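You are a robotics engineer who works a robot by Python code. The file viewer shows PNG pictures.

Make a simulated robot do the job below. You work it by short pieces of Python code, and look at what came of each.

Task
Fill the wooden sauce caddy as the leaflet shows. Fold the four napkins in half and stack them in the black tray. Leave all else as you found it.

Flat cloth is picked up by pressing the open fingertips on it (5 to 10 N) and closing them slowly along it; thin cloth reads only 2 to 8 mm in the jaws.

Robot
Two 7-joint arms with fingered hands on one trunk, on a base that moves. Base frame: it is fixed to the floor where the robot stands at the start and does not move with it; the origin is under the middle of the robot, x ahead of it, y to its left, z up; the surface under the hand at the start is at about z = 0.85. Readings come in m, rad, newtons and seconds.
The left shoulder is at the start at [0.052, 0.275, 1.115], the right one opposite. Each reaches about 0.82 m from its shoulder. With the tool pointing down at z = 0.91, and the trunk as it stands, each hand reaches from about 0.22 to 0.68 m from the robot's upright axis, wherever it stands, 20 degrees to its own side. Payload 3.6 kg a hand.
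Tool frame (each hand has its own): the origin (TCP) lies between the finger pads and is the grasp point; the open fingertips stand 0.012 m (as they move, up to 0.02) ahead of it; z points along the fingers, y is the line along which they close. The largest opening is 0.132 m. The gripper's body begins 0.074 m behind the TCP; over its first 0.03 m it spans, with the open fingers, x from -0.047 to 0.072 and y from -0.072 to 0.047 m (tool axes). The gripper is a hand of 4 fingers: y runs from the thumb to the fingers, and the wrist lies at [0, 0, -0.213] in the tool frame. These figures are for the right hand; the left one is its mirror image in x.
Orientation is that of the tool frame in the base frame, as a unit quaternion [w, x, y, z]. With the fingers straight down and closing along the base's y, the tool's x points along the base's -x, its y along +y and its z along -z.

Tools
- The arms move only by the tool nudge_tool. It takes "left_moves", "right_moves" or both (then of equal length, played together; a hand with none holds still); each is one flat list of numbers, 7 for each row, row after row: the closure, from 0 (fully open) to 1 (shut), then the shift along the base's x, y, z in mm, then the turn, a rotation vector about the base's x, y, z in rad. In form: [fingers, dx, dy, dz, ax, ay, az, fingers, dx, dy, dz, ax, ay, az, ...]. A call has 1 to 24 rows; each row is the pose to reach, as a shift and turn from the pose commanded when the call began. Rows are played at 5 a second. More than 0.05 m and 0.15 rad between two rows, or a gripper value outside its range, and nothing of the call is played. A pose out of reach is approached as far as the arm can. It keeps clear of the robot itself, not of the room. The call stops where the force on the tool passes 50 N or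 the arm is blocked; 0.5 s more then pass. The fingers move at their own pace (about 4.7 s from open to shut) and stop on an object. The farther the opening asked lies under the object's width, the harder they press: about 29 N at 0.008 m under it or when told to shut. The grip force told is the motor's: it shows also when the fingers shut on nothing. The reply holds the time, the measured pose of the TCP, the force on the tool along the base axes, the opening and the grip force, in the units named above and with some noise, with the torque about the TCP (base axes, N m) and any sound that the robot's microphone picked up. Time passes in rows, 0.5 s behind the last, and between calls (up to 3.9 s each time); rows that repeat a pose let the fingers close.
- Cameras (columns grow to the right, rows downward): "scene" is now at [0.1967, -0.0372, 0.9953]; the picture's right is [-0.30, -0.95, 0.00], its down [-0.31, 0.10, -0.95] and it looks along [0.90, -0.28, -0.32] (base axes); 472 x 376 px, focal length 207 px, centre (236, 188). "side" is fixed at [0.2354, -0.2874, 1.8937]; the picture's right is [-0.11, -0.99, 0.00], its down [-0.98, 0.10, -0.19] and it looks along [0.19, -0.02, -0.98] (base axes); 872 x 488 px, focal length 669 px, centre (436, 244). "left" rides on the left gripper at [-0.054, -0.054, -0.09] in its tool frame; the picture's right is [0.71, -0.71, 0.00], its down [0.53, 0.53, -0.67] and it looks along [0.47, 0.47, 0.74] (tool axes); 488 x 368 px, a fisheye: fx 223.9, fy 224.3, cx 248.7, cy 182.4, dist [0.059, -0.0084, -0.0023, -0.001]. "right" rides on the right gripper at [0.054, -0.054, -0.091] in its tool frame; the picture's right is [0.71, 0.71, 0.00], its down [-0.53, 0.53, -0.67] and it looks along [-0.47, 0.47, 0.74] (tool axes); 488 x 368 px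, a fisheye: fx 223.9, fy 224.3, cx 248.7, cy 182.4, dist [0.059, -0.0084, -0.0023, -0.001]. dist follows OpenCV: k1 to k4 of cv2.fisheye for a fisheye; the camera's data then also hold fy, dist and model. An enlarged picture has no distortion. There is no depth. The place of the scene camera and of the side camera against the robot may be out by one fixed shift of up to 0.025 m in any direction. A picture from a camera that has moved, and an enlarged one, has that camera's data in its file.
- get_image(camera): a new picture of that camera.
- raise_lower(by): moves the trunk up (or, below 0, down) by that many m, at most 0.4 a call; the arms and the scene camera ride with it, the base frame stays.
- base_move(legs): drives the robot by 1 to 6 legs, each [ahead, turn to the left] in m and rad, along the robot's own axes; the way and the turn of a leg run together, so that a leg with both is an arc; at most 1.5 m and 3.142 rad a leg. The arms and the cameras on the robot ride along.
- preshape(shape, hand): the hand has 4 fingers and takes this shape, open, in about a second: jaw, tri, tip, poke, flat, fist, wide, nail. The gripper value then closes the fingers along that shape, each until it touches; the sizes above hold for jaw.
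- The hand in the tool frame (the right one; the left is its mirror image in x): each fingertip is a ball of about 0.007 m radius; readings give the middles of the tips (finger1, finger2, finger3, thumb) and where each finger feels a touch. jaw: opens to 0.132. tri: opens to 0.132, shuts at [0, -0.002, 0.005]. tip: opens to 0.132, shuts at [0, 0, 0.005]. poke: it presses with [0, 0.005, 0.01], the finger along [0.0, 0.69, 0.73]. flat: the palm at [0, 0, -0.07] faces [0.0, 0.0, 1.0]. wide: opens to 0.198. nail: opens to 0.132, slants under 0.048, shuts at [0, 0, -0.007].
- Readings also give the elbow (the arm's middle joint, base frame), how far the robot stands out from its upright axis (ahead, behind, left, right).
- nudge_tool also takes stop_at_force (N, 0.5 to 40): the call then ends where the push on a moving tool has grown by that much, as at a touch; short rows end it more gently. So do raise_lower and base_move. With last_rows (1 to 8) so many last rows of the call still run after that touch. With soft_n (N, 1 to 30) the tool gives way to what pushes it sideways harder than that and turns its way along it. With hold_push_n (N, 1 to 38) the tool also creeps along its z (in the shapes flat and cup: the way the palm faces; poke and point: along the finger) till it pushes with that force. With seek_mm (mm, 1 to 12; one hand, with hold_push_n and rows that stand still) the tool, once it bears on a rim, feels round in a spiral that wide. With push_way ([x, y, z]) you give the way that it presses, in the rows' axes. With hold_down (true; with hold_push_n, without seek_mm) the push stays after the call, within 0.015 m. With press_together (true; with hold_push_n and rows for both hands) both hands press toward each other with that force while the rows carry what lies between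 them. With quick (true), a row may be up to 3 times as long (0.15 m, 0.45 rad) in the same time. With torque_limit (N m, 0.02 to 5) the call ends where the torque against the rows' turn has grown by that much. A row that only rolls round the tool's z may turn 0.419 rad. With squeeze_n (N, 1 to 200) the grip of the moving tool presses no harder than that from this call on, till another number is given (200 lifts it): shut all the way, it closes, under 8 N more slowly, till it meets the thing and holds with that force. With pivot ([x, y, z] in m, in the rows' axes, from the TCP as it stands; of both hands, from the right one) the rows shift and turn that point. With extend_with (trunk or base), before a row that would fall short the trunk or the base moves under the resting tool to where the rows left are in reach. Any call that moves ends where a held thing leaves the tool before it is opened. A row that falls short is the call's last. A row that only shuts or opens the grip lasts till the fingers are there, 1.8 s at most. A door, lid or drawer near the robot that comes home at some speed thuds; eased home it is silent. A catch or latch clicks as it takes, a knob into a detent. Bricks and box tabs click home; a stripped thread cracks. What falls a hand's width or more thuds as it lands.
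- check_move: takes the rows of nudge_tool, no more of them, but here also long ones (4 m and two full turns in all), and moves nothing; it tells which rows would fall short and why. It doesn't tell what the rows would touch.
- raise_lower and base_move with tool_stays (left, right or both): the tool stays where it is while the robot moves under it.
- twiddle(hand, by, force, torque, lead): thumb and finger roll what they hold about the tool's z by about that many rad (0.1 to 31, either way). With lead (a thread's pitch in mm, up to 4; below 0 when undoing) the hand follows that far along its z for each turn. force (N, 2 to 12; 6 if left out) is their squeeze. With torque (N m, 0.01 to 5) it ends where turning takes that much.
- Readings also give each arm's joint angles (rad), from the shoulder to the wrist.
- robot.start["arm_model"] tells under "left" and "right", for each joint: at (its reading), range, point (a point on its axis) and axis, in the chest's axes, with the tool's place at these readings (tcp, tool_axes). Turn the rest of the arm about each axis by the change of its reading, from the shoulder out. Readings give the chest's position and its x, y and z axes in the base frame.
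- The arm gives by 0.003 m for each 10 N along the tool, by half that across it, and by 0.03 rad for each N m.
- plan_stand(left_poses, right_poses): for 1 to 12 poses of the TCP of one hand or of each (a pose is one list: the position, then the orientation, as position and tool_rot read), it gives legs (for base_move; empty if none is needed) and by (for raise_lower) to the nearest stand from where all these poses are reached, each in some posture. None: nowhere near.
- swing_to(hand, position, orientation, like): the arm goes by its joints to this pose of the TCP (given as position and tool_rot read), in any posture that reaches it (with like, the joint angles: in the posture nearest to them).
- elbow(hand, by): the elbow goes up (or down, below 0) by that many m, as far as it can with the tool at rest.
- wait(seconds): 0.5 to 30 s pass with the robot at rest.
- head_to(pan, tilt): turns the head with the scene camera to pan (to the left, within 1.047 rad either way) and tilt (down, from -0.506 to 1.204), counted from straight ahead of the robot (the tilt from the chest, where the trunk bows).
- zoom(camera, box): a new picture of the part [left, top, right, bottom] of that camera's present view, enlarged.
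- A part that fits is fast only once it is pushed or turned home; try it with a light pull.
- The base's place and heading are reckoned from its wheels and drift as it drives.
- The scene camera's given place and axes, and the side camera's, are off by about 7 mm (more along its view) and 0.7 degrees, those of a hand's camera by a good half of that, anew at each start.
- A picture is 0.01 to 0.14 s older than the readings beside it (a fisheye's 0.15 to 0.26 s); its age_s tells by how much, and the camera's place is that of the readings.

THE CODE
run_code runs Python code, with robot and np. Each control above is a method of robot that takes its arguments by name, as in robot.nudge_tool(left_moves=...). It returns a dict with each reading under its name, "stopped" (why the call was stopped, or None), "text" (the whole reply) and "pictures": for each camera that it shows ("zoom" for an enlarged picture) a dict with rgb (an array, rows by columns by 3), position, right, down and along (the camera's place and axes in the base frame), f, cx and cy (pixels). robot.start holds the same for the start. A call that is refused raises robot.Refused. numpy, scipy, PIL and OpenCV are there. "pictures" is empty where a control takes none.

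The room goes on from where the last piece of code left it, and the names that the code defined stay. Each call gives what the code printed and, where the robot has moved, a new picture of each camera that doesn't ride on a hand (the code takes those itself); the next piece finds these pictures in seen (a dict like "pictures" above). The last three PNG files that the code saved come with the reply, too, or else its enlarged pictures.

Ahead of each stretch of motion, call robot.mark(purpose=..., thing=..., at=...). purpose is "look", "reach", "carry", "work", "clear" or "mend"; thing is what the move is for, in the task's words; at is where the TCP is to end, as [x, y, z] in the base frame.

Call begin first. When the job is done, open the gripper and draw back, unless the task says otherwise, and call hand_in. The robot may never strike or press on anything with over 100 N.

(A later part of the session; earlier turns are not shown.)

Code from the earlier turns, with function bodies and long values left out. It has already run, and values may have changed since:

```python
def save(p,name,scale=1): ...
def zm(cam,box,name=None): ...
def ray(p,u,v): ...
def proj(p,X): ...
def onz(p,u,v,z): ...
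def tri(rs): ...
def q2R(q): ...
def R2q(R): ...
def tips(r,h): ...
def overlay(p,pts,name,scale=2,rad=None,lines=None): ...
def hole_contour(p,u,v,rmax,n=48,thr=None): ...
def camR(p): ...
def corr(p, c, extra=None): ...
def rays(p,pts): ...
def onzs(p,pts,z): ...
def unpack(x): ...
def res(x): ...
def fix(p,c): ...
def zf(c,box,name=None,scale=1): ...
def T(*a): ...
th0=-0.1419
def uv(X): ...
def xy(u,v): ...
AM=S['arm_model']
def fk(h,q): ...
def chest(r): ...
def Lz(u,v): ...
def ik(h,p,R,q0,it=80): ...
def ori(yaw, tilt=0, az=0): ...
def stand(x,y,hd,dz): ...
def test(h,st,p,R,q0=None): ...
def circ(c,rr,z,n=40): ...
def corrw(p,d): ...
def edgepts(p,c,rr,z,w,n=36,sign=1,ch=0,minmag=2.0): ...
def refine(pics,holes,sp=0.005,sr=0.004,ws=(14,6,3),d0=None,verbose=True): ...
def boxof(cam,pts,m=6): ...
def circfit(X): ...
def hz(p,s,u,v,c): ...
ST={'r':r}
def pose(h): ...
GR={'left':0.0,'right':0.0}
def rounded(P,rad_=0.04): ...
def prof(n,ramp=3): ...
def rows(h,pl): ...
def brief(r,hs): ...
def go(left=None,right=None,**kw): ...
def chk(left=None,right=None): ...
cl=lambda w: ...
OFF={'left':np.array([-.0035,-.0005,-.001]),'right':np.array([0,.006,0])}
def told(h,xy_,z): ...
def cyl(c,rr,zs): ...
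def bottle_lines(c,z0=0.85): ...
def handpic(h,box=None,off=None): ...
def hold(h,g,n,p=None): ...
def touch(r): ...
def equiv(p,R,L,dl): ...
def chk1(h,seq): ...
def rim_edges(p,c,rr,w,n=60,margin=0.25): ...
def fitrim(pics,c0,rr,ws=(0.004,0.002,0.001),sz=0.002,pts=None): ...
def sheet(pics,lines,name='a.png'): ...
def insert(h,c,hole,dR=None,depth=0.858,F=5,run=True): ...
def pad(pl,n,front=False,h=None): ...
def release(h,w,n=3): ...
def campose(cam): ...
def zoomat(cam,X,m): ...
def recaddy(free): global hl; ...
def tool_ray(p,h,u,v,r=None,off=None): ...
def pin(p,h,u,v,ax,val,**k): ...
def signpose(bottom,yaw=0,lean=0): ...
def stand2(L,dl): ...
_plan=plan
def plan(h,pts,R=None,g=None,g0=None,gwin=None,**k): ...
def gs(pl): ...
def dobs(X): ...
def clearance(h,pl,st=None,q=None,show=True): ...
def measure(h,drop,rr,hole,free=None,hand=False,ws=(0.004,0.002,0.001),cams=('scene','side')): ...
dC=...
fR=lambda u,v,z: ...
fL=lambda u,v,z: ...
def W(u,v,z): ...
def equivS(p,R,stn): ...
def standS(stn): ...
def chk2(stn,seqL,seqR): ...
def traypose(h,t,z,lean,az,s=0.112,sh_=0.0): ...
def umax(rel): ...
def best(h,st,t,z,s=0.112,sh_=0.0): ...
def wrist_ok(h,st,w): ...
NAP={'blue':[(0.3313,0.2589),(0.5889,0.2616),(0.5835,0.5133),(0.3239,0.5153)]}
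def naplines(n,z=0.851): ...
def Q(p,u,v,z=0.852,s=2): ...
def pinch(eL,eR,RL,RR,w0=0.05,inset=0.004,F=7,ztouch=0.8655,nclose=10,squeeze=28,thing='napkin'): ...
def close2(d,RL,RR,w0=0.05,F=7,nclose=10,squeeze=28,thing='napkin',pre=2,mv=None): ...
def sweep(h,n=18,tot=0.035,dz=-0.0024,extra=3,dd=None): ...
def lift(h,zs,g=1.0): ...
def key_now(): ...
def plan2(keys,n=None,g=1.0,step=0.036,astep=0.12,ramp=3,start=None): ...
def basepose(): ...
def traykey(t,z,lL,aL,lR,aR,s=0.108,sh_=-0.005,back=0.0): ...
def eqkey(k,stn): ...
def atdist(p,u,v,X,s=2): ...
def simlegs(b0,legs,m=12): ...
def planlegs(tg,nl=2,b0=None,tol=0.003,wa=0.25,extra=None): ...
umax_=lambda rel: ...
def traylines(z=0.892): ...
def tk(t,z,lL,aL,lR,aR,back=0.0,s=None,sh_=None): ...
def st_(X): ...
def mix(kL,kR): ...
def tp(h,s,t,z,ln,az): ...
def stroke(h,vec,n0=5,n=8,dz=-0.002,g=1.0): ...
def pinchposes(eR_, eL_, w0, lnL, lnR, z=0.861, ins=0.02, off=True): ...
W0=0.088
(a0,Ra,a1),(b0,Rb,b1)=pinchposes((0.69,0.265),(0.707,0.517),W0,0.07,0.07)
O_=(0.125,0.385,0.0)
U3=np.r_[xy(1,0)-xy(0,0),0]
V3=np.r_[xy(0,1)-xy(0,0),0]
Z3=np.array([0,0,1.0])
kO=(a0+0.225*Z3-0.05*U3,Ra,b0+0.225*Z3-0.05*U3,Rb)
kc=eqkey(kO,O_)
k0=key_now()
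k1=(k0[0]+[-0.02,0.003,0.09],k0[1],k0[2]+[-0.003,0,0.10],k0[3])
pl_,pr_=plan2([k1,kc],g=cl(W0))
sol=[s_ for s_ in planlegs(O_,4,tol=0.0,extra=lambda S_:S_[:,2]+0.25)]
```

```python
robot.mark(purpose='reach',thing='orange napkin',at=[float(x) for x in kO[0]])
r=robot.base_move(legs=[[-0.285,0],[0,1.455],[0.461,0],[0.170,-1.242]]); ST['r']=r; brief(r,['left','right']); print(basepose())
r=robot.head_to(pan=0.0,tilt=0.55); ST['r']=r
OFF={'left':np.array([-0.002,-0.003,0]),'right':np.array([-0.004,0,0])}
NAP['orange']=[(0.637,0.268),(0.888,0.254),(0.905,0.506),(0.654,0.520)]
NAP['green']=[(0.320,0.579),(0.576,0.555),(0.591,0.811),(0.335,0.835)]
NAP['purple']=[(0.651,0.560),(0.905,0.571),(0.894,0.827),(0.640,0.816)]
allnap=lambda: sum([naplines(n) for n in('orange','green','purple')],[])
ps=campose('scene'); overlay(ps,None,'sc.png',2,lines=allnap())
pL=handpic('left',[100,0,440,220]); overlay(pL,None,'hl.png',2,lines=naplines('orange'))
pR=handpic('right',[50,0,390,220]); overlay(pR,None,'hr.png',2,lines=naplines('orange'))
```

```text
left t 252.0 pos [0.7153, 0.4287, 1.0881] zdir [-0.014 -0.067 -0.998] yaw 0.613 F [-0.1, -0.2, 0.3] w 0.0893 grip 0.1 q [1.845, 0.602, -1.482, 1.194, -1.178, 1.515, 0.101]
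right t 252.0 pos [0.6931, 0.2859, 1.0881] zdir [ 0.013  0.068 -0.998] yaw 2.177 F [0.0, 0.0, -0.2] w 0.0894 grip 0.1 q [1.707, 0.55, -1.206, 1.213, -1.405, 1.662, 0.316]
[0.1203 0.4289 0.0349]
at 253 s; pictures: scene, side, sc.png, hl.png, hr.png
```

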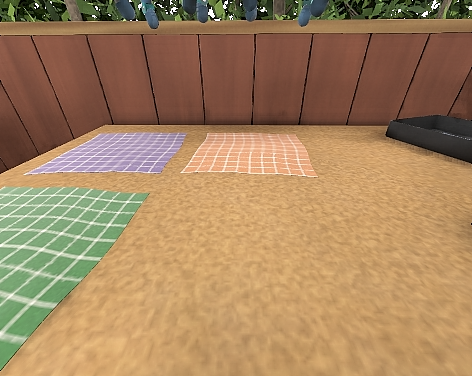

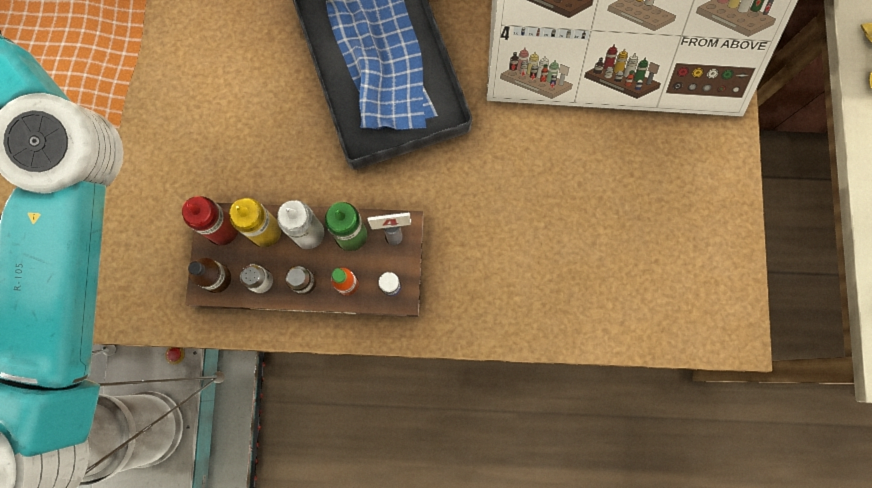

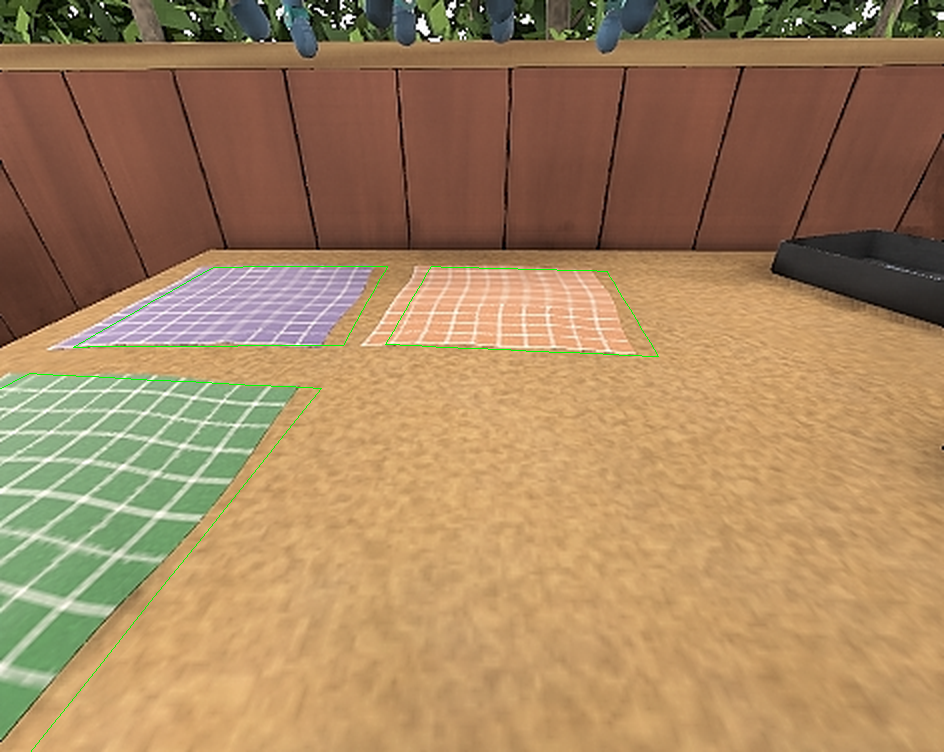

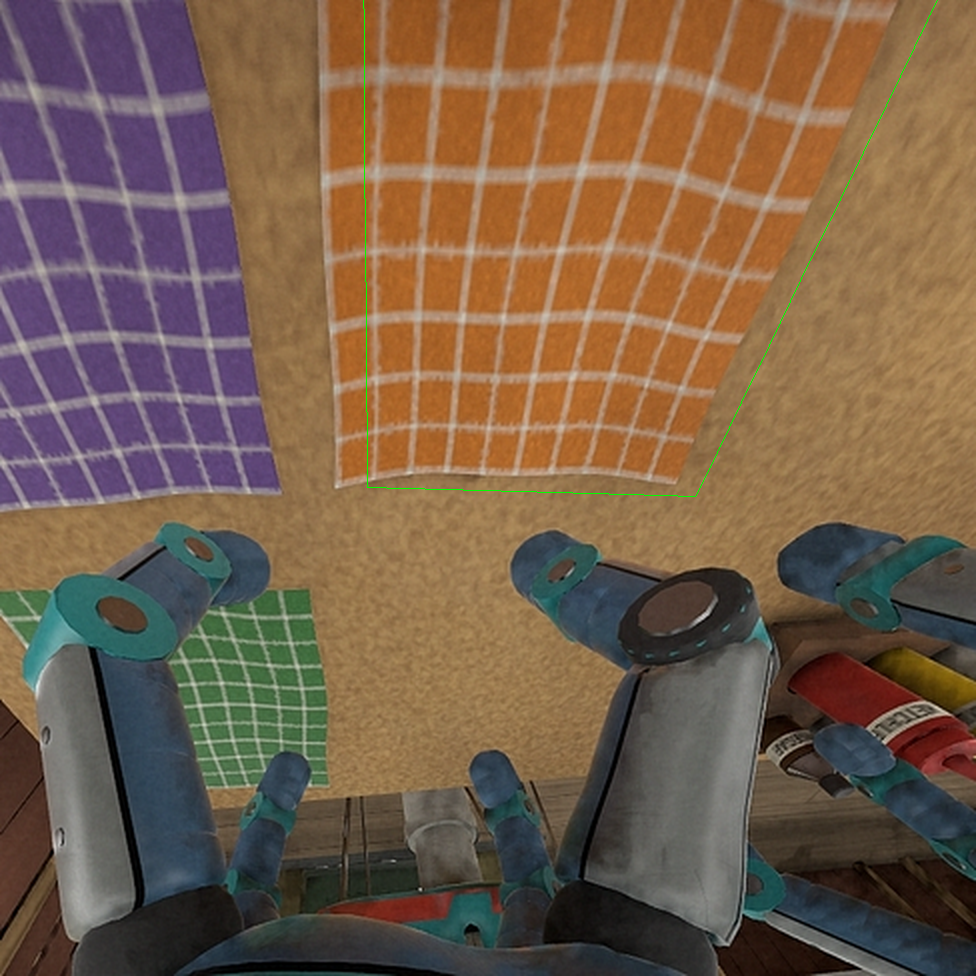

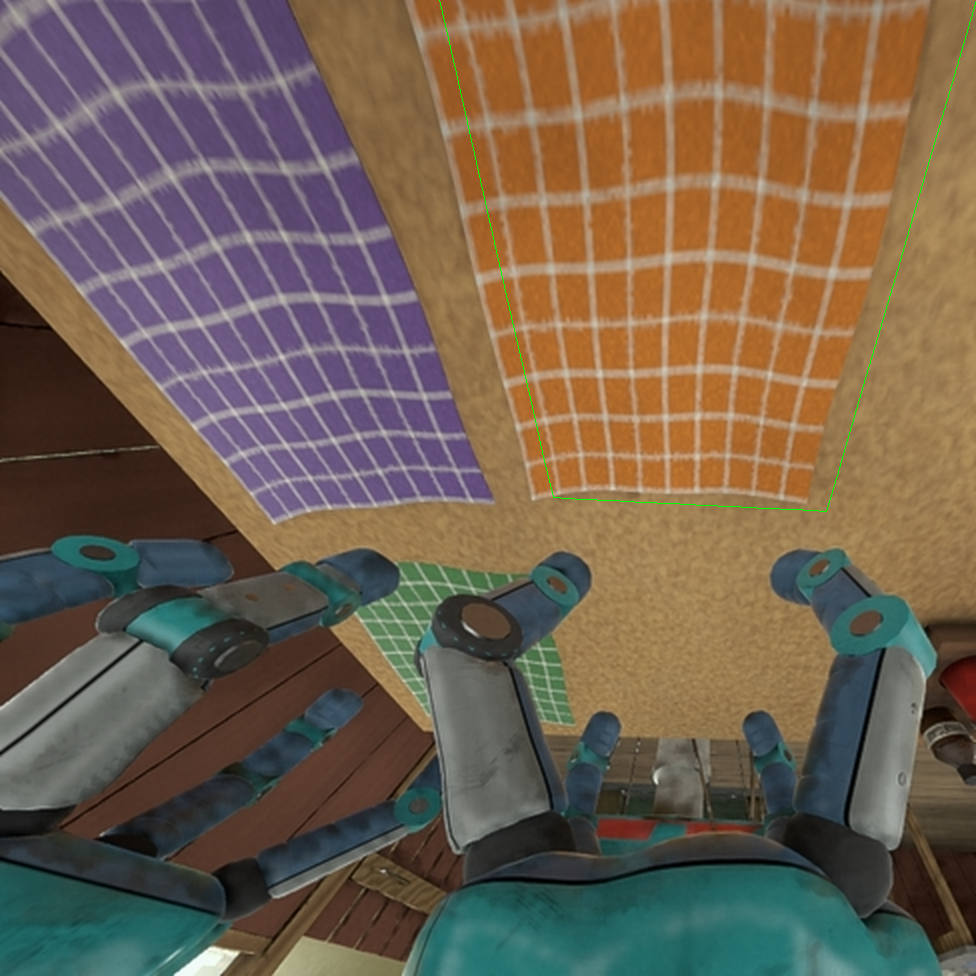

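```python
EL=np.array([Q(pL,*p) for p in((336,489),(335,442),(333,390),(331,328),(328,260),(324,180),(321,80))])
ER=np.array([Q(pR,*p) for p in((807,503),(814,467),(824,428),(838,383),(854,332),(872,273),(890,198),(910,108),(930,5))])
print(EL.round(4)); print(ER.round(4))
print('cross',Q(pR,532,500),Q(pL,677,484), T((pL,2,336,489),(pR,2,532,500)),T((pL,2,677,484),(pR,2,807,503)))
print('purple',Q(pL,281,494),Q(pR,494,502),Q(pR,274,523),'green',Q(pL,308,590),Q(pL,328,786))
```

```text
[[0.6541 0.5426]
 [0.6814 0.54  ]
 [0.7078 0.5381]
 [0.735  0.5359]
 [0.7605 0.5342]
 [0.7861 0.5328]
 [0.8126 0.5305]]
[[0.6446 0.2873]
 [0.6715 0.2875]
 [0.697  0.2858]
 [0.7226 0.2823]
 [0.7475 0.2788]
 [0.7722 0.2757]
 [0.7986 0.2751]
 [0.8247 0.2752]
 [0.8491 0.2767]]
cross [0.653  0.5405] [0.6464 0.2882] (array([0.7228, 0.445 , 0.8476]), array([0.6, 0.6])) (array([0.6794, 0.193 , 0.8508]), array([0.9, 0.9]))
purple [0.6527 0.5819] [0.6522 0.5785] [0.6385 0.8263] green [0.5817 0.5745] [0.3262 0.5915]
at 253 s; pictures: none, as the robot has not moved
```

```python
(a0,Ra,a1),(b0,Rb,b1)=pinchposes((0.701,0.2855),(0.712,0.538),W0,0.07,0.07,ins=0.025)
k1=(a0+0.06*Z3-0.006*U3,Ra,b0+0.06*Z3-0.006*U3,Rb); k2=(a0+0.004*Z3,Ra,b0+0.004*Z3,Rb)
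pl_,pr_=plan2([k1,k2],g=cl(W0)); print(len(pl_),gs(pl_))
if chk(pl_,pr_):
    robot.mark(purpose='reach',thing='orange napkin',at=[float(x) for x in pl_[-1][1]])
    r=go(pl_,pr_); print(r['left_wrist_torque'],r['right_wrist_torque'])
    TQ0={h:np.array(r[h+'_wrist_torque']) for h in('left','right')}; F0={h:np.array(r[h+'_force']) for h in('left','right')}
    pl_=stroke('left',-U3*0.11,n0=4,n=12,dz=-0.003,g=cl(W0)); pr_=stroke('right',-U3*0.11,n0=4,n=12,dz=-0.003,g=cl(W0))
    robot.mark(purpose='work',thing='orange napkin',at=[float(x) for x in pl_[-1][1]])
    r=go(pl_,pr_,hold_push_n=4); print(r['left_wrist_torque'],r['right_wrist_torque'])
    ps=corrw(zf('scene',[100,80,400,280]),dC); save(ps,'sc.png',2)
    pL=handpic('left'); save(pL,'hl.png',2)
    pR=handpic('right'); save(pR,'hr.png',2)
```

```text
10 [0.33, 0.33, 0.33, 0.33, 0.33, 0.33, 0.33, 0.33, 0.33, 0.33]
every row is in reach
left t 255.7 pos [0.7704, 0.3755, 0.8677] zdir [-0.012 -0.069 -0.998] yaw 0.603 F [-0.2, -0.4, 0.3] w 0.0893 grip 0.1 q [1.531, -0.051, -1.691, 0.157, -1.148, 1.326, -0.398]
right t 255.7 pos [0.7488, 0.2423, 0.8675] zdir [ 0.01   0.067 -0.998] yaw 2.175 F [-0.1, -0.1, 0.0] w 0.0894 grip 0.0 q [1.395, 0.363, -1.349, 0.831, -1.581, 1.339, 0.005]
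left joints allow a turn about the tool's z of: [0.349, 0.0]
right joints allow a turn about the tool's z of: [2.967, -2.967]
[0.04, -0.02, 0.0] [0.0, 0.0, 0.0]
left t 256.3 pos [0.7699, 0.3762, 0.8644] zdir [-0.012 -0.069 -0.998] yaw 0.603 F [-0.5, 0.0, 1.7] w 0.0891 grip 0.1 q [1.524, -0.061, -1.691, 0.138, -1.15, 1.325, -0.407]
right t 256.3 pos [0.749, 0.2435, 0.8629] zdir [ 0.011  0.069 -0.998] yaw 2.173 F [0.0, -0.2, -0.1] w 0.0894 grip 0.0 q [1.391, 0.354, -1.351, 0.819, -1.585, 1.333, 0.002]
left hand out of reach, approached as far as the arm can: row 1 (row 1: the arm is stretched; short by 0.001 m and 0.0 rad)
left joints allow a turn about the tool's z of: [0.0, 0.0]
right joints allow a turn about the tool's z of: [2.967, -2.967]
[0.06, -0.03, -0.01] [0.02, 0.01, 0.0]
at 256 s; pictures: scene, side, sc.png, hl.png, hr.png
```

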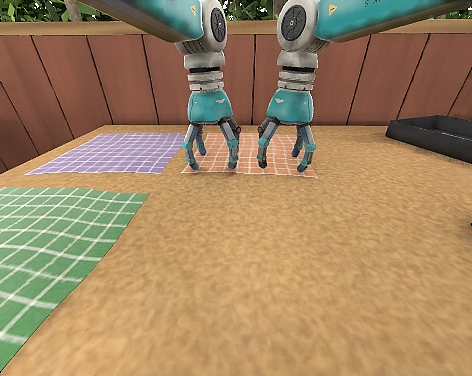

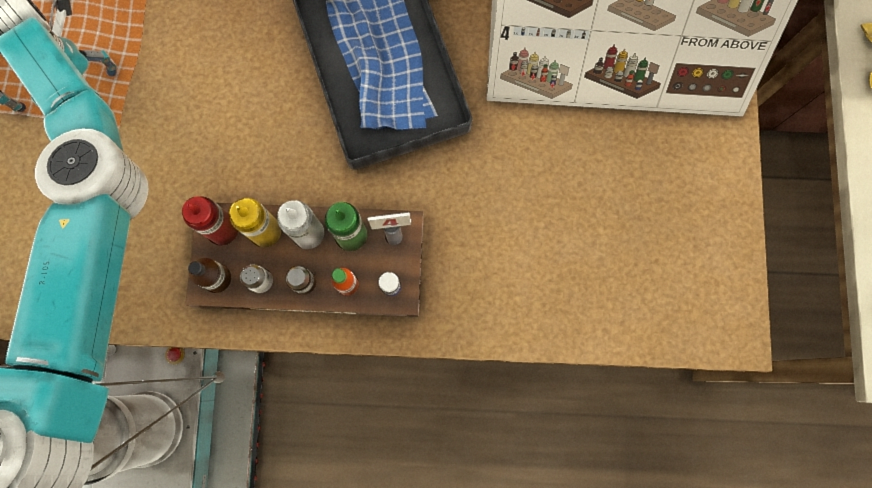

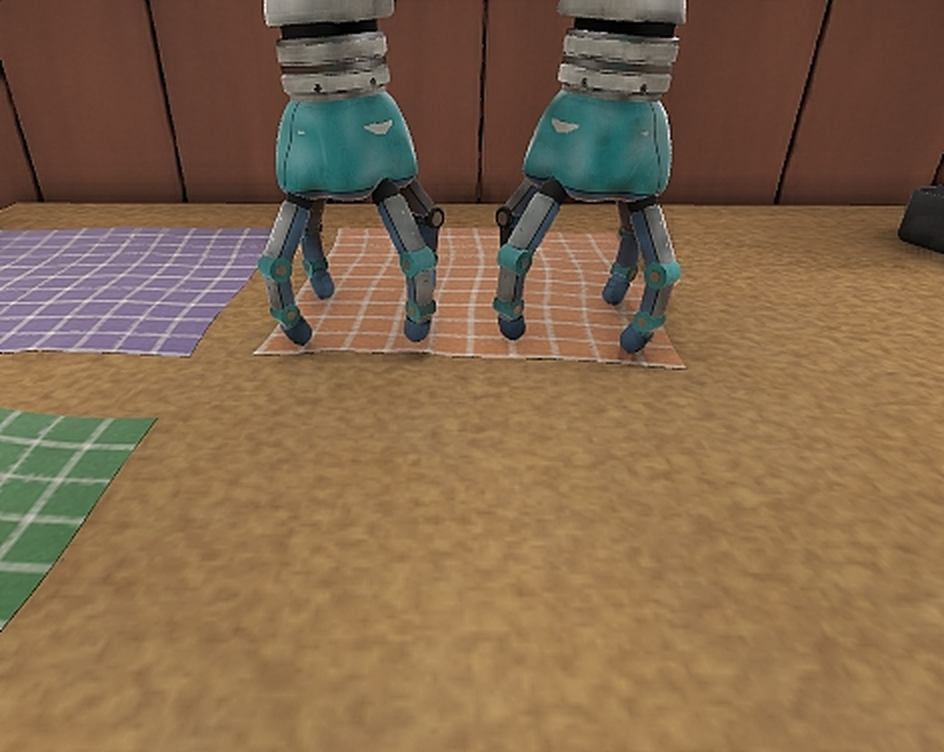

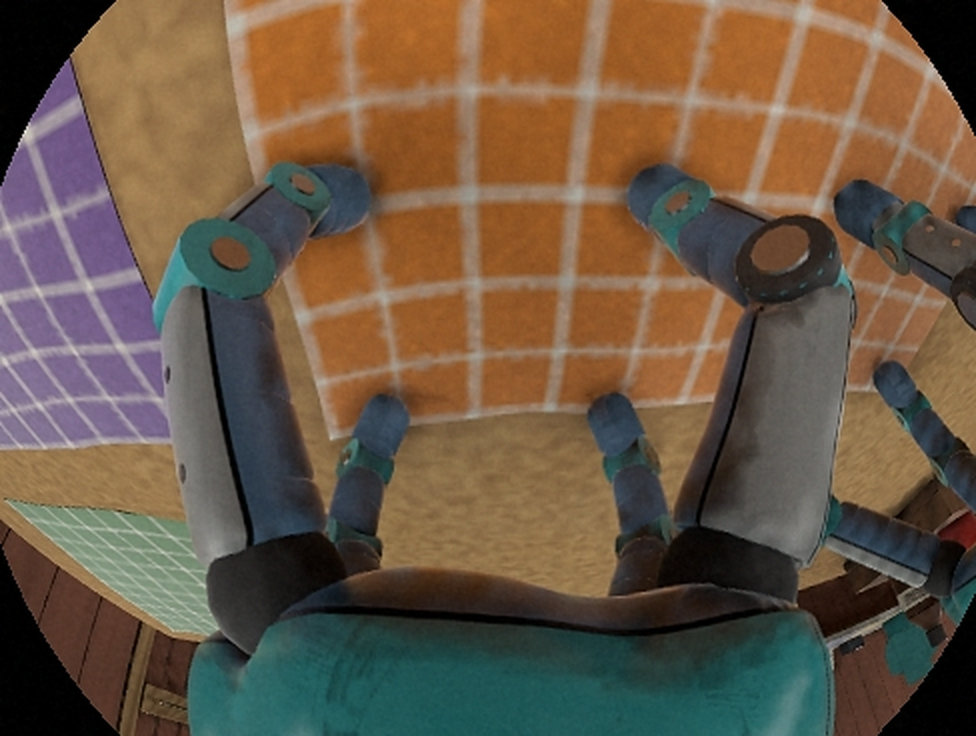

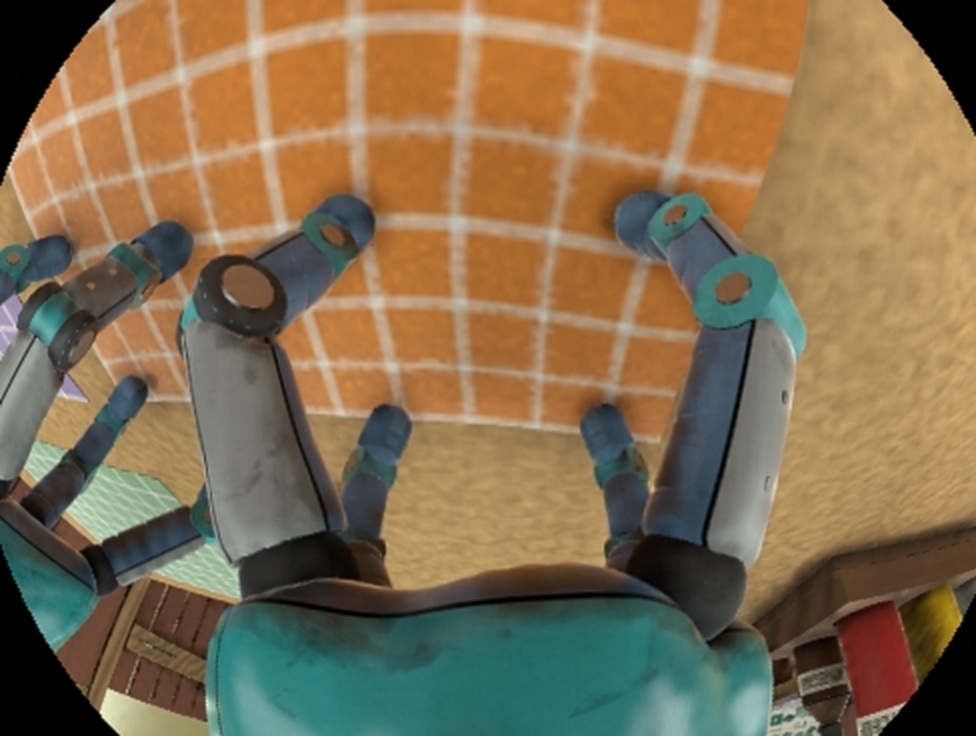

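```python
def drag(h,vec,dz,n=14,g=None):
    p0,R0=pose(h); g=GR[h] if g is None else g
    return [(g,p0+vec*(0.03+0.97*f)+Z3*dz*min(1,(i+1)/2),R0) for i,f in enumerate(prof(n,4))]
pl_=drag('left',-U3*0.125,-0.001); pr_=drag('right',-U3*0.125,-0.003)
if chk(pl_,pr_):
    robot.mark(purpose='work',thing='orange napkin',at=[float(x) for x in pl_[-1][1]])
    r=go(pl_,pr_,hold_push_n=4); print(r['left_wrist_torque'],r['right_wrist_torque'])
    ps=corrw(zf('scene',[100,80,400,280]),dC); save(ps,'sc.png',2)
    pL=handpic('left'); save(pL,'hl.png',2)
    pR=handpic('right'); save(pR,'hr.png',2)
```

```text
every row is in reach
left t 257.7 pos [0.7511, 0.3795, 0.8637] zdir [-0.012 -0.062 -0.998] yaw 0.605 F [1.2, -1.2, 4.6] w 0.0882 grip 0.1 q [1.415, -0.152, -1.703, 0.019, -1.175, 1.269, -0.456]
right t 257.7 pos [0.7273, 0.2458, 0.8619] zdir [ 0.01   0.067 -0.998] yaw 2.175 F [1.9, 0.2, 4.2] w 0.0874 grip 0.0 q [1.274, 0.342, -1.337, 0.869, -1.682, 1.274, 0.04]
STOPPED stopped in row 5 (left hand): the arm was blocked (upper arm on the robot's body); the commanded pose is now the measured one
left joints allow a turn about the tool's z of: [2.443, -3.316]
right joints allow a turn about the tool's z of: [2.967, -2.967]
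the left upper arm leant on something, up to 65 N
hardest press of base, trunk or arm so far: 58 N
stops so far: 1
stopped in row 5 (left hand): the arm was blocked (upper arm on the robot's body); the commanded pose is now the measured one
[0.17, -0.14, -0.06] [-0.08, 0.15, 0.04]
at 258 s; hardest press of base, trunk or arm so far: 58 N; pictures: scene, side, sc.png, hl.png, hr.png
```

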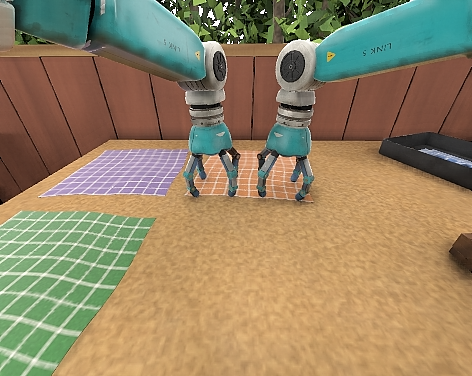

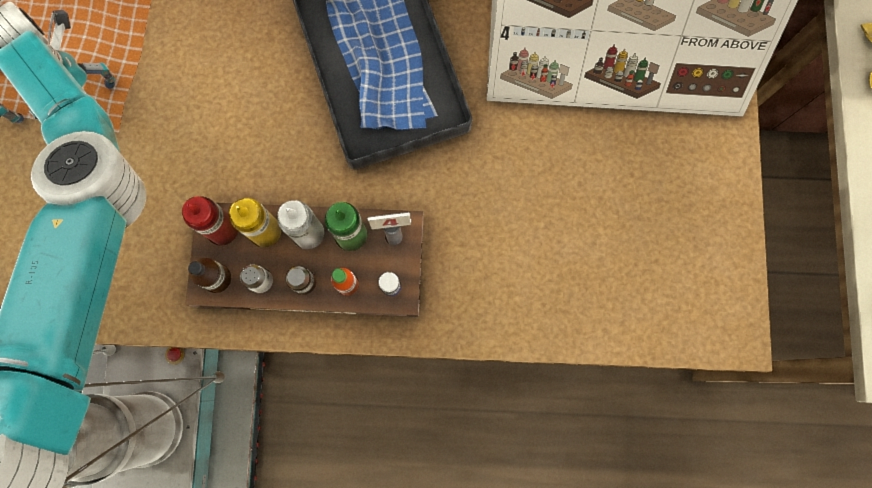

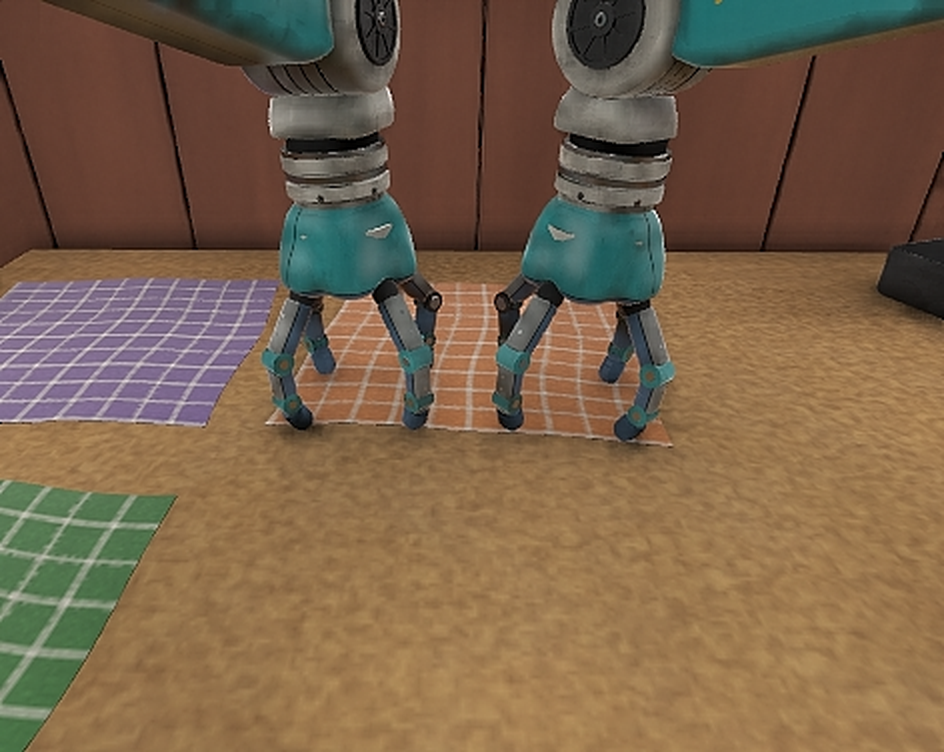

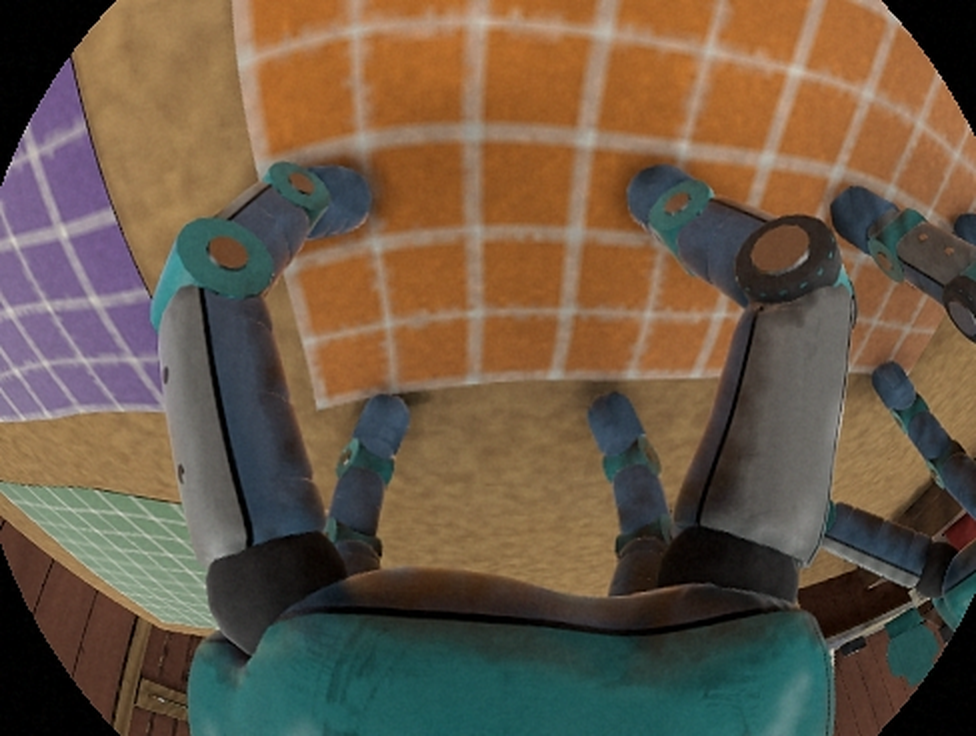

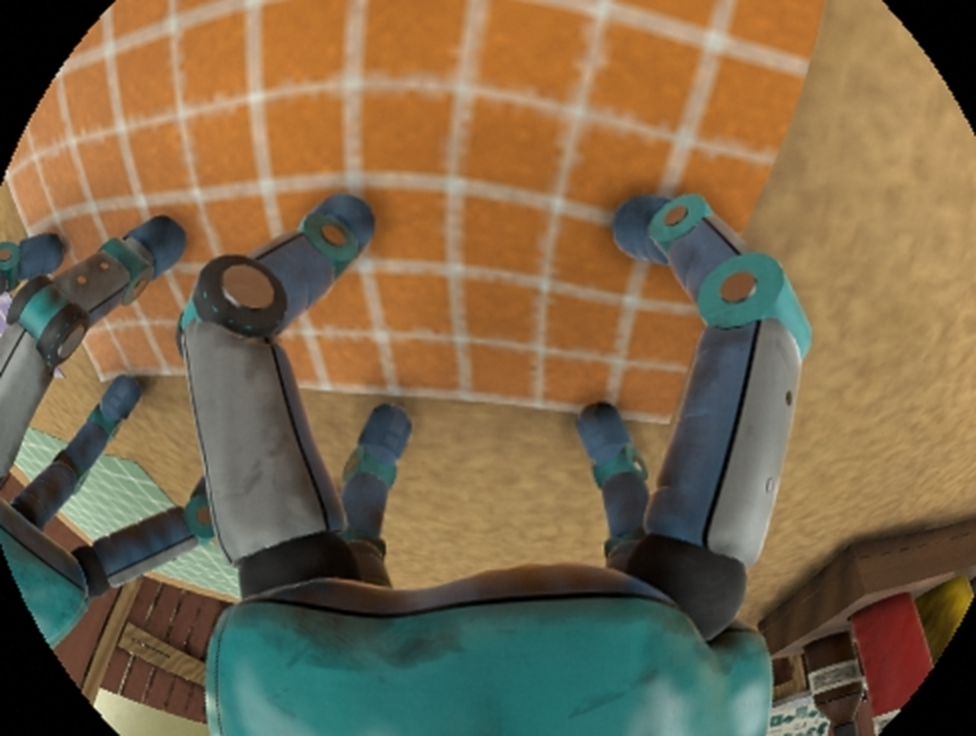

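```python
print(ST['r']['text'])
print(AM['left']['range'])
q=np.array(ST['r']['left_joint angles'])
for q4 in (0,0.1,0.2,0.3,0.4,0.5,0.6,0.8,1.0):
    qq=q.copy(); qq[3]=q4; P=fk('left',qq)[2]; print(q4,round(np.linalg.norm(P[5]-P[1]),4))
```

```text
time: 257.7
left_position: [0.7511, 0.3795, 0.8637]
left_tool_rot: [-0.015, -0.297, 0.954, -0.028]
left_force: [1.2, -1.2, 4.6]
left_wrist_torque: [0.17, -0.14, -0.06]
left_gripper_width: 0.0882
left_grasp_force: 0.1
left_shape: jaw
left_fingertips: [[-0.0503, 0.0005, 0.005], [-0.0001, 0.0515, 0.005], [0.0507, -0.0005, 0.0057], [-0.0002, -0.0509, 0.0049]]
left_joint angles: [1.415, -0.152, -1.703, 0.019, -1.175, 1.269, -0.456]
left_elbow: [0.4982, 0.51, 1.1491]
right_position: [0.7273, 0.2458, 0.8619]
right_tool_rot: [-0.032, 0.885, -0.464, -0.011]
right_force: [1.9, 0.2, 4.2]
right_wrist_torque: [-0.08, 0.15, 0.04]
right_gripper_width: 0.0874
right_grasp_force: 0.0
right_shape: jaw
right_fingertips: [[0.0496, 0.0, 0.0055], [0.0, 0.049, 0.0049], [-0.0512, 0.0003, 0.0045], [-0.0003, -0.0508, 0.0059]]
right_joint angles: [1.274, 0.342, -1.337, 0.869, -1.682, 1.274, 0.04]
right_elbow: [0.4869, 0.084, 1.151]
left joints allow a turn about the tool's z of: [2.443, -3.316]
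right joints allow a turn about the tool's z of: [2.967, -2.967]
the left upper arm leant on something, up to 65 N
trunk travel left (down, up): [-0.5, 0.176]
robot x, y, heading: [0.1798, 0.4076, -0.107]
stands out: [0.68, 0.26, 0.36, 0.36]
chest position: [0.1822, 0.4083, 1.2251]
chest axes: [[0.9938, -0.1105, -0.0104], [0.1105, 0.9939, 0.0001], [0.0104, -0.0013, 0.9999]]
head pan, tilt: [0.0, 0.548]
hardest press of base, trunk or arm so far: 58 N
stops so far: 1
stopped in row 5 (left hand): the arm was blocked (upper arm on the robot's body); the commanded pose is now the measured one
[[-1.15192, 2.96706], [-0.40143, 2.56563], [-2.56563, 2.56563], [0.03491, 2.51327], [-2.86234, 2.86234], [-2.00713, 2.00713], [-3.00197, 3.00197]]
0 0.6
0.1 0.6022
0.2 0.6028
0.3 0.602
0.4 0.5996
0.5 0.5958
0.6 0.5905
0.8 0.5754
1.0 0.5546
at 258 s; hardest press of base, trunk or arm so far: 58 N; pictures: none, as the robot has not moved
```

```python
st=chest(ST['r']); q0=np.array(ST['r']['left_joint angles'])
print('hem now',Q(pL,316,409),Q(pR,672,423),Q(pL,560,377),Q(pR,460,399))
def Dw(h,p,R,st=None):
    st=st or chest(ST['r']); return float(np.linalg.norm(st[1].inv().apply(p-R.apply([0,0,.213])-st[0])-np.array(AM[h]['point'][1])))
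def dragpose(h,u,v,ln_,psi=0.0,z=0.856,w=W0):
    # near pair of tips (middle at u,v) bears; fingers lean away from the robot
    R=ori(th0+psi+(np.pi/4 if h=='left' else 3*np.pi/4),ln_,th0+psi); hs_=(w/2+0.007)/np.sqrt(2)
    fwd=np.array([np.cos(th0+psi),np.sin(th0+psi),0]); side=R.apply(ori(th0+psi+(np.pi/4 if h=='left' else 3*np.pi/4)).inv().apply(fwd))
    return W(u,v,z)+side*hs_-R.apply([0,0,0.005])-OFF[h],R
pa,Ra=dragpose('left',0.672,0.482,0.33,-0.02); pb,Rb=dragpose('right',0.664,0.342,0.33,-0.02)
print(pa,pb,Dw('left',pa,Ra),Dw('right',pb,Rb),Dw('left',pa+0.035*Z3,Ra))
qT,e,er=test('left',st,pa+0.035*Z3,Ra,np.array([1.4,0.3,-1.6,0.8,-1.3,1.1,-0.1])); print(qT.round(3),e,er)
for f in np.linspace(0,1,9):
    p,R,P,_=fk('left',q0+(qT-q0)*f); p=st[1].apply(p)+st[0]; R=st[1]*R
    low=min((p+R.apply([0.051*c,0.051*s,0.005]))[2] for c,s in((1,0),(0,1),(-1,0),(0,-1)))
    print(round(f,2),uv(p).round(3),round(p[2],4),round(low,4))
```

```text
hem now [0.6565 0.5392] [0.6457 0.2891] [0.6632 0.4593] [0.6561 0.361 ]
[0.7675 0.3799 0.8724] [0.7418 0.2394 0.8724] 0.5610933622739364 0.5279977186943925 0.5510153455617032
[ 1.584  0.28  -1.812  1.042 -1.611  0.938  0.335] 2.3599042499790063e-05 9.423374772595891e-05
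0.0 [0.689 0.482] 0.8655 0.8582
0.12 [0.699 0.483] 0.8699 0.8625
0.25 [0.708 0.485] 0.8748 0.8665
0.38 [0.714 0.486] 0.88 0.8694
0.5 [0.718 0.486] 0.8855 0.8728
0.62 [0.72  0.486] 0.891 0.8767
0.75 [0.718 0.486] 0.8965 0.881
0.88 [0.714 0.485] 0.902 0.8858
1.0 [0.706 0.485] 0.9074 0.891
at 258 s; hardest press of base, trunk or arm so far: 58 N; pictures: none, as the robot has not moved
```

```python
robot.mark(purpose='mend',thing='orange napkin',at=[float(x) for x in pa+0.035*Z3])
try:
    r=robot.swing_to(hand='left',position=[float(x) for x in pa+0.035*Z3],orientation=[float(x) for x in R2q(Ra)],like=[float(x) for x in qT]); ST['r']=r; brief(r,['left','right']); print(r['chest position'])
except robot.Refused as e: print('refused',e)
```

```text
left t 258.3 pos [0.7508, 0.377, 0.8638] zdir [-0.013 -0.06  -0.998] yaw 0.6 F [0.1, -0.3, 2.2] w 0.0888 grip 0.1 q [1.421, -0.136, -1.705, 0.058, -1.178, 1.262, -0.435]
right t 258.3 pos [0.728, 0.246, 0.8626] zdir [ 0.011  0.064 -0.998] yaw 2.177 F [1.0, 0.1, 1.4] w 0.0894 grip 0.1 q [1.278, 0.339, -1.339, 0.866, -1.682, 1.276, 0.04]
STOPPED stopped (left hand): the arm was blocked (arm near the robot's body); the commanded pose is now the measured one
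the left upper arm leant on something, up to 41 N
hardest press of base, trunk or arm so far: 58 N
stops so far: 2
stopped (left hand): the arm was blocked (arm near the robot's body); the commanded pose is now the measured one
[0.1825, 0.4086, 1.2251]
at 258 s; hardest press of base, trunk or arm so far: 58 N; pictures: scene, side
```

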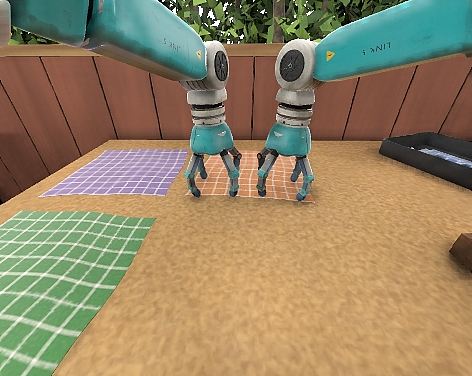

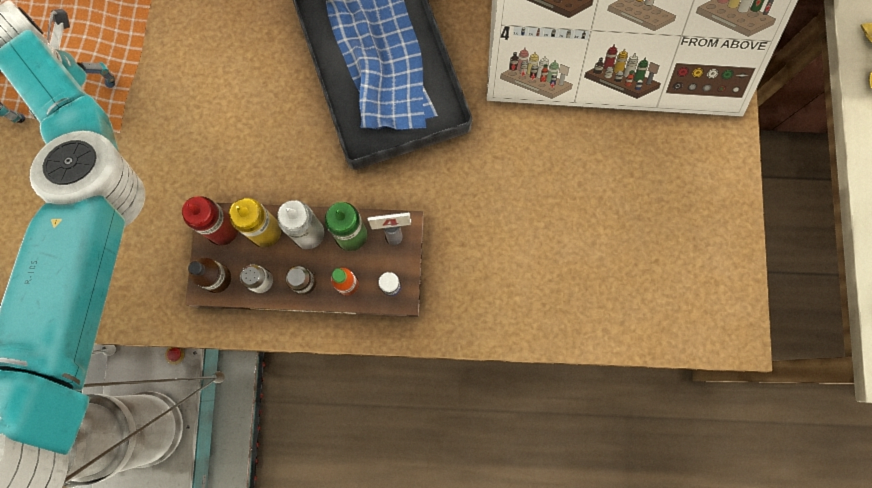

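```python
r=robot.wait(seconds=0.5); ST['r']=r; brief(r,['left'])
p0,R0=pose('left')
for dv,du,dz in((0.03,0.012,0.012),(0.06,0.02,0.02)):
    p=p0+V3*dv+U3*du+Z3*dz; print(Dw('left',p0,R0),Dw('left',p,R0)); chk([(GR['left'],p,R0)])
chk([(GR['left'],pa+0.035*Z3,Ra)])
```

```text
left t 258.8 pos [0.7508, 0.377, 0.8638] zdir [-0.013 -0.06  -0.998] yaw 0.6 F [0.1, 0.1, 1.7] w 0.0888 grip 0.1 q [1.421, -0.136, -1.705, 0.058, -1.178, 1.262, -0.435]
hardest press of base, trunk or arm so far: 58 N
stops so far: 2
0.6048646826418829 0.6024590831602604
every row is in reach
0.6048646826418829 0.5993093409733465
left hand would fall short: row 1 (row 1: joint 4 at its end (1 is at the shoulder); short by 0.033 m and 0.0 rad; another posture of the arm reaches the last pose; with extend_with the robot looks for a place from which the rows are in reach)
left hand would fall short: row 1 (row 1: joint 4 at its end (1 is at the shoulder); short by 0.047 m and 0.332 rad; another posture of the arm reaches the last pose; with extend_with the robot looks for a place from which the rows are in reach)
at 259 s; hardest press of base, trunk or arm so far: 58 N; pictures: scene, side
```

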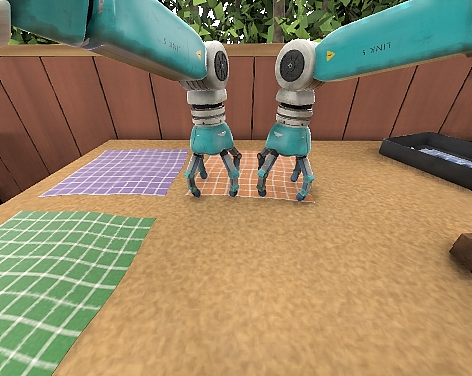

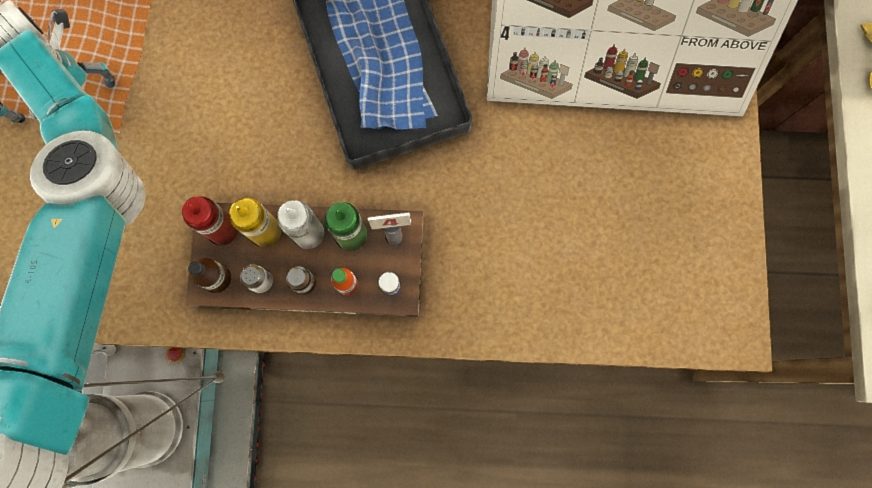

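```python
p0,R0=pose('left'); g_=cl(W0)
pl_=[(g_,p0+(V3*0.03+U3*0.014+Z3*0.012)*f,R0) for f in (0.15,0.45,0.8,1.0)]
pr_=_plan('right',[pb+0.035*Z3],Rb,g_,n=4,ramp=1,rwin=(0.1,1))
print([round(Dw('left',p,R),4) for _,p,R in pl_])
if chk(pl_,pr_):
    robot.mark(purpose='mend',thing='orange napkin',at=[float(x) for x in pa+0.035*Z3])
    r=go(pl_,pr_); print(r['chest position'])
    if not r['stopped']:
        st=chest(r); qT,e,er=test('left',st,pa+0.035*Z3,Ra,qT)
        r=robot.swing_to(hand='left',position=[float(x) for x in pa+0.035*Z3],orientation=[float(x) for x in R2q(Ra)],like=[float(x) for x in qT]); ST['r']=r; brief(r,['left','right']); print(r['chest position'])
    pL=handpic('left'); save(pL,'hl.png',2)
    pR=handpic('right'); save(pR,'hr.png',2)
```

```text
[0.6046, 0.6044, 0.6042, 0.6043]
every row is in reach
left t 260.1 pos [0.7689, 0.4052, 0.8757] zdir [-0.014 -0.063 -0.998] yaw 0.6 F [-0.4, -0.3, 0.0] w 0.0885 grip 0.2 q [1.426, -0.089, -1.689, 0.035, -1.168, 1.292, -0.504]
right t 260.1 pos [0.7428, 0.2394, 0.9079] zdir [ 0.325 -0.05  -0.944] yaw 2.217 F [0.0, 0.1, -0.3] w 0.089 grip 0.0 q [1.344, 0.504, -1.44, 1.292, -1.993, 1.183, 0.429]
left joints allow a turn about the tool's z of: [2.618, -3.491]
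right joints allow a turn about the tool's z of: [3.142, -3.491]
hardest press of base, trunk or arm so far: 58 N
stops so far: 2
[0.1827, 0.4084, 1.2251]
left t 262.3 pos [0.768, 0.3796, 0.9072] zdir [ 0.322 -0.054 -0.945] yaw 0.594 F [-0.3, -0.4, 0.0] w 0.0885 grip 0.1 q [1.593, 0.288, -1.81, 1.058, -1.614, 0.941, 0.344]
right t 262.3 pos [0.7426, 0.2397, 0.9075] zdir [ 0.323 -0.049 -0.945] yaw 2.22 F [0.0, 0.3, -0.1] w 0.089 grip 0.0 q [1.346, 0.506, -1.438, 1.293, -1.988, 1.187, 0.426]
hardest press of base, trunk or arm so far: 58 N
stops so far: 2
[0.1826, 0.4083, 1.2227]
at 262 s; hardest press of base, trunk or arm so far: 58 N; pictures: scene, side, hl.png, hr.png
```

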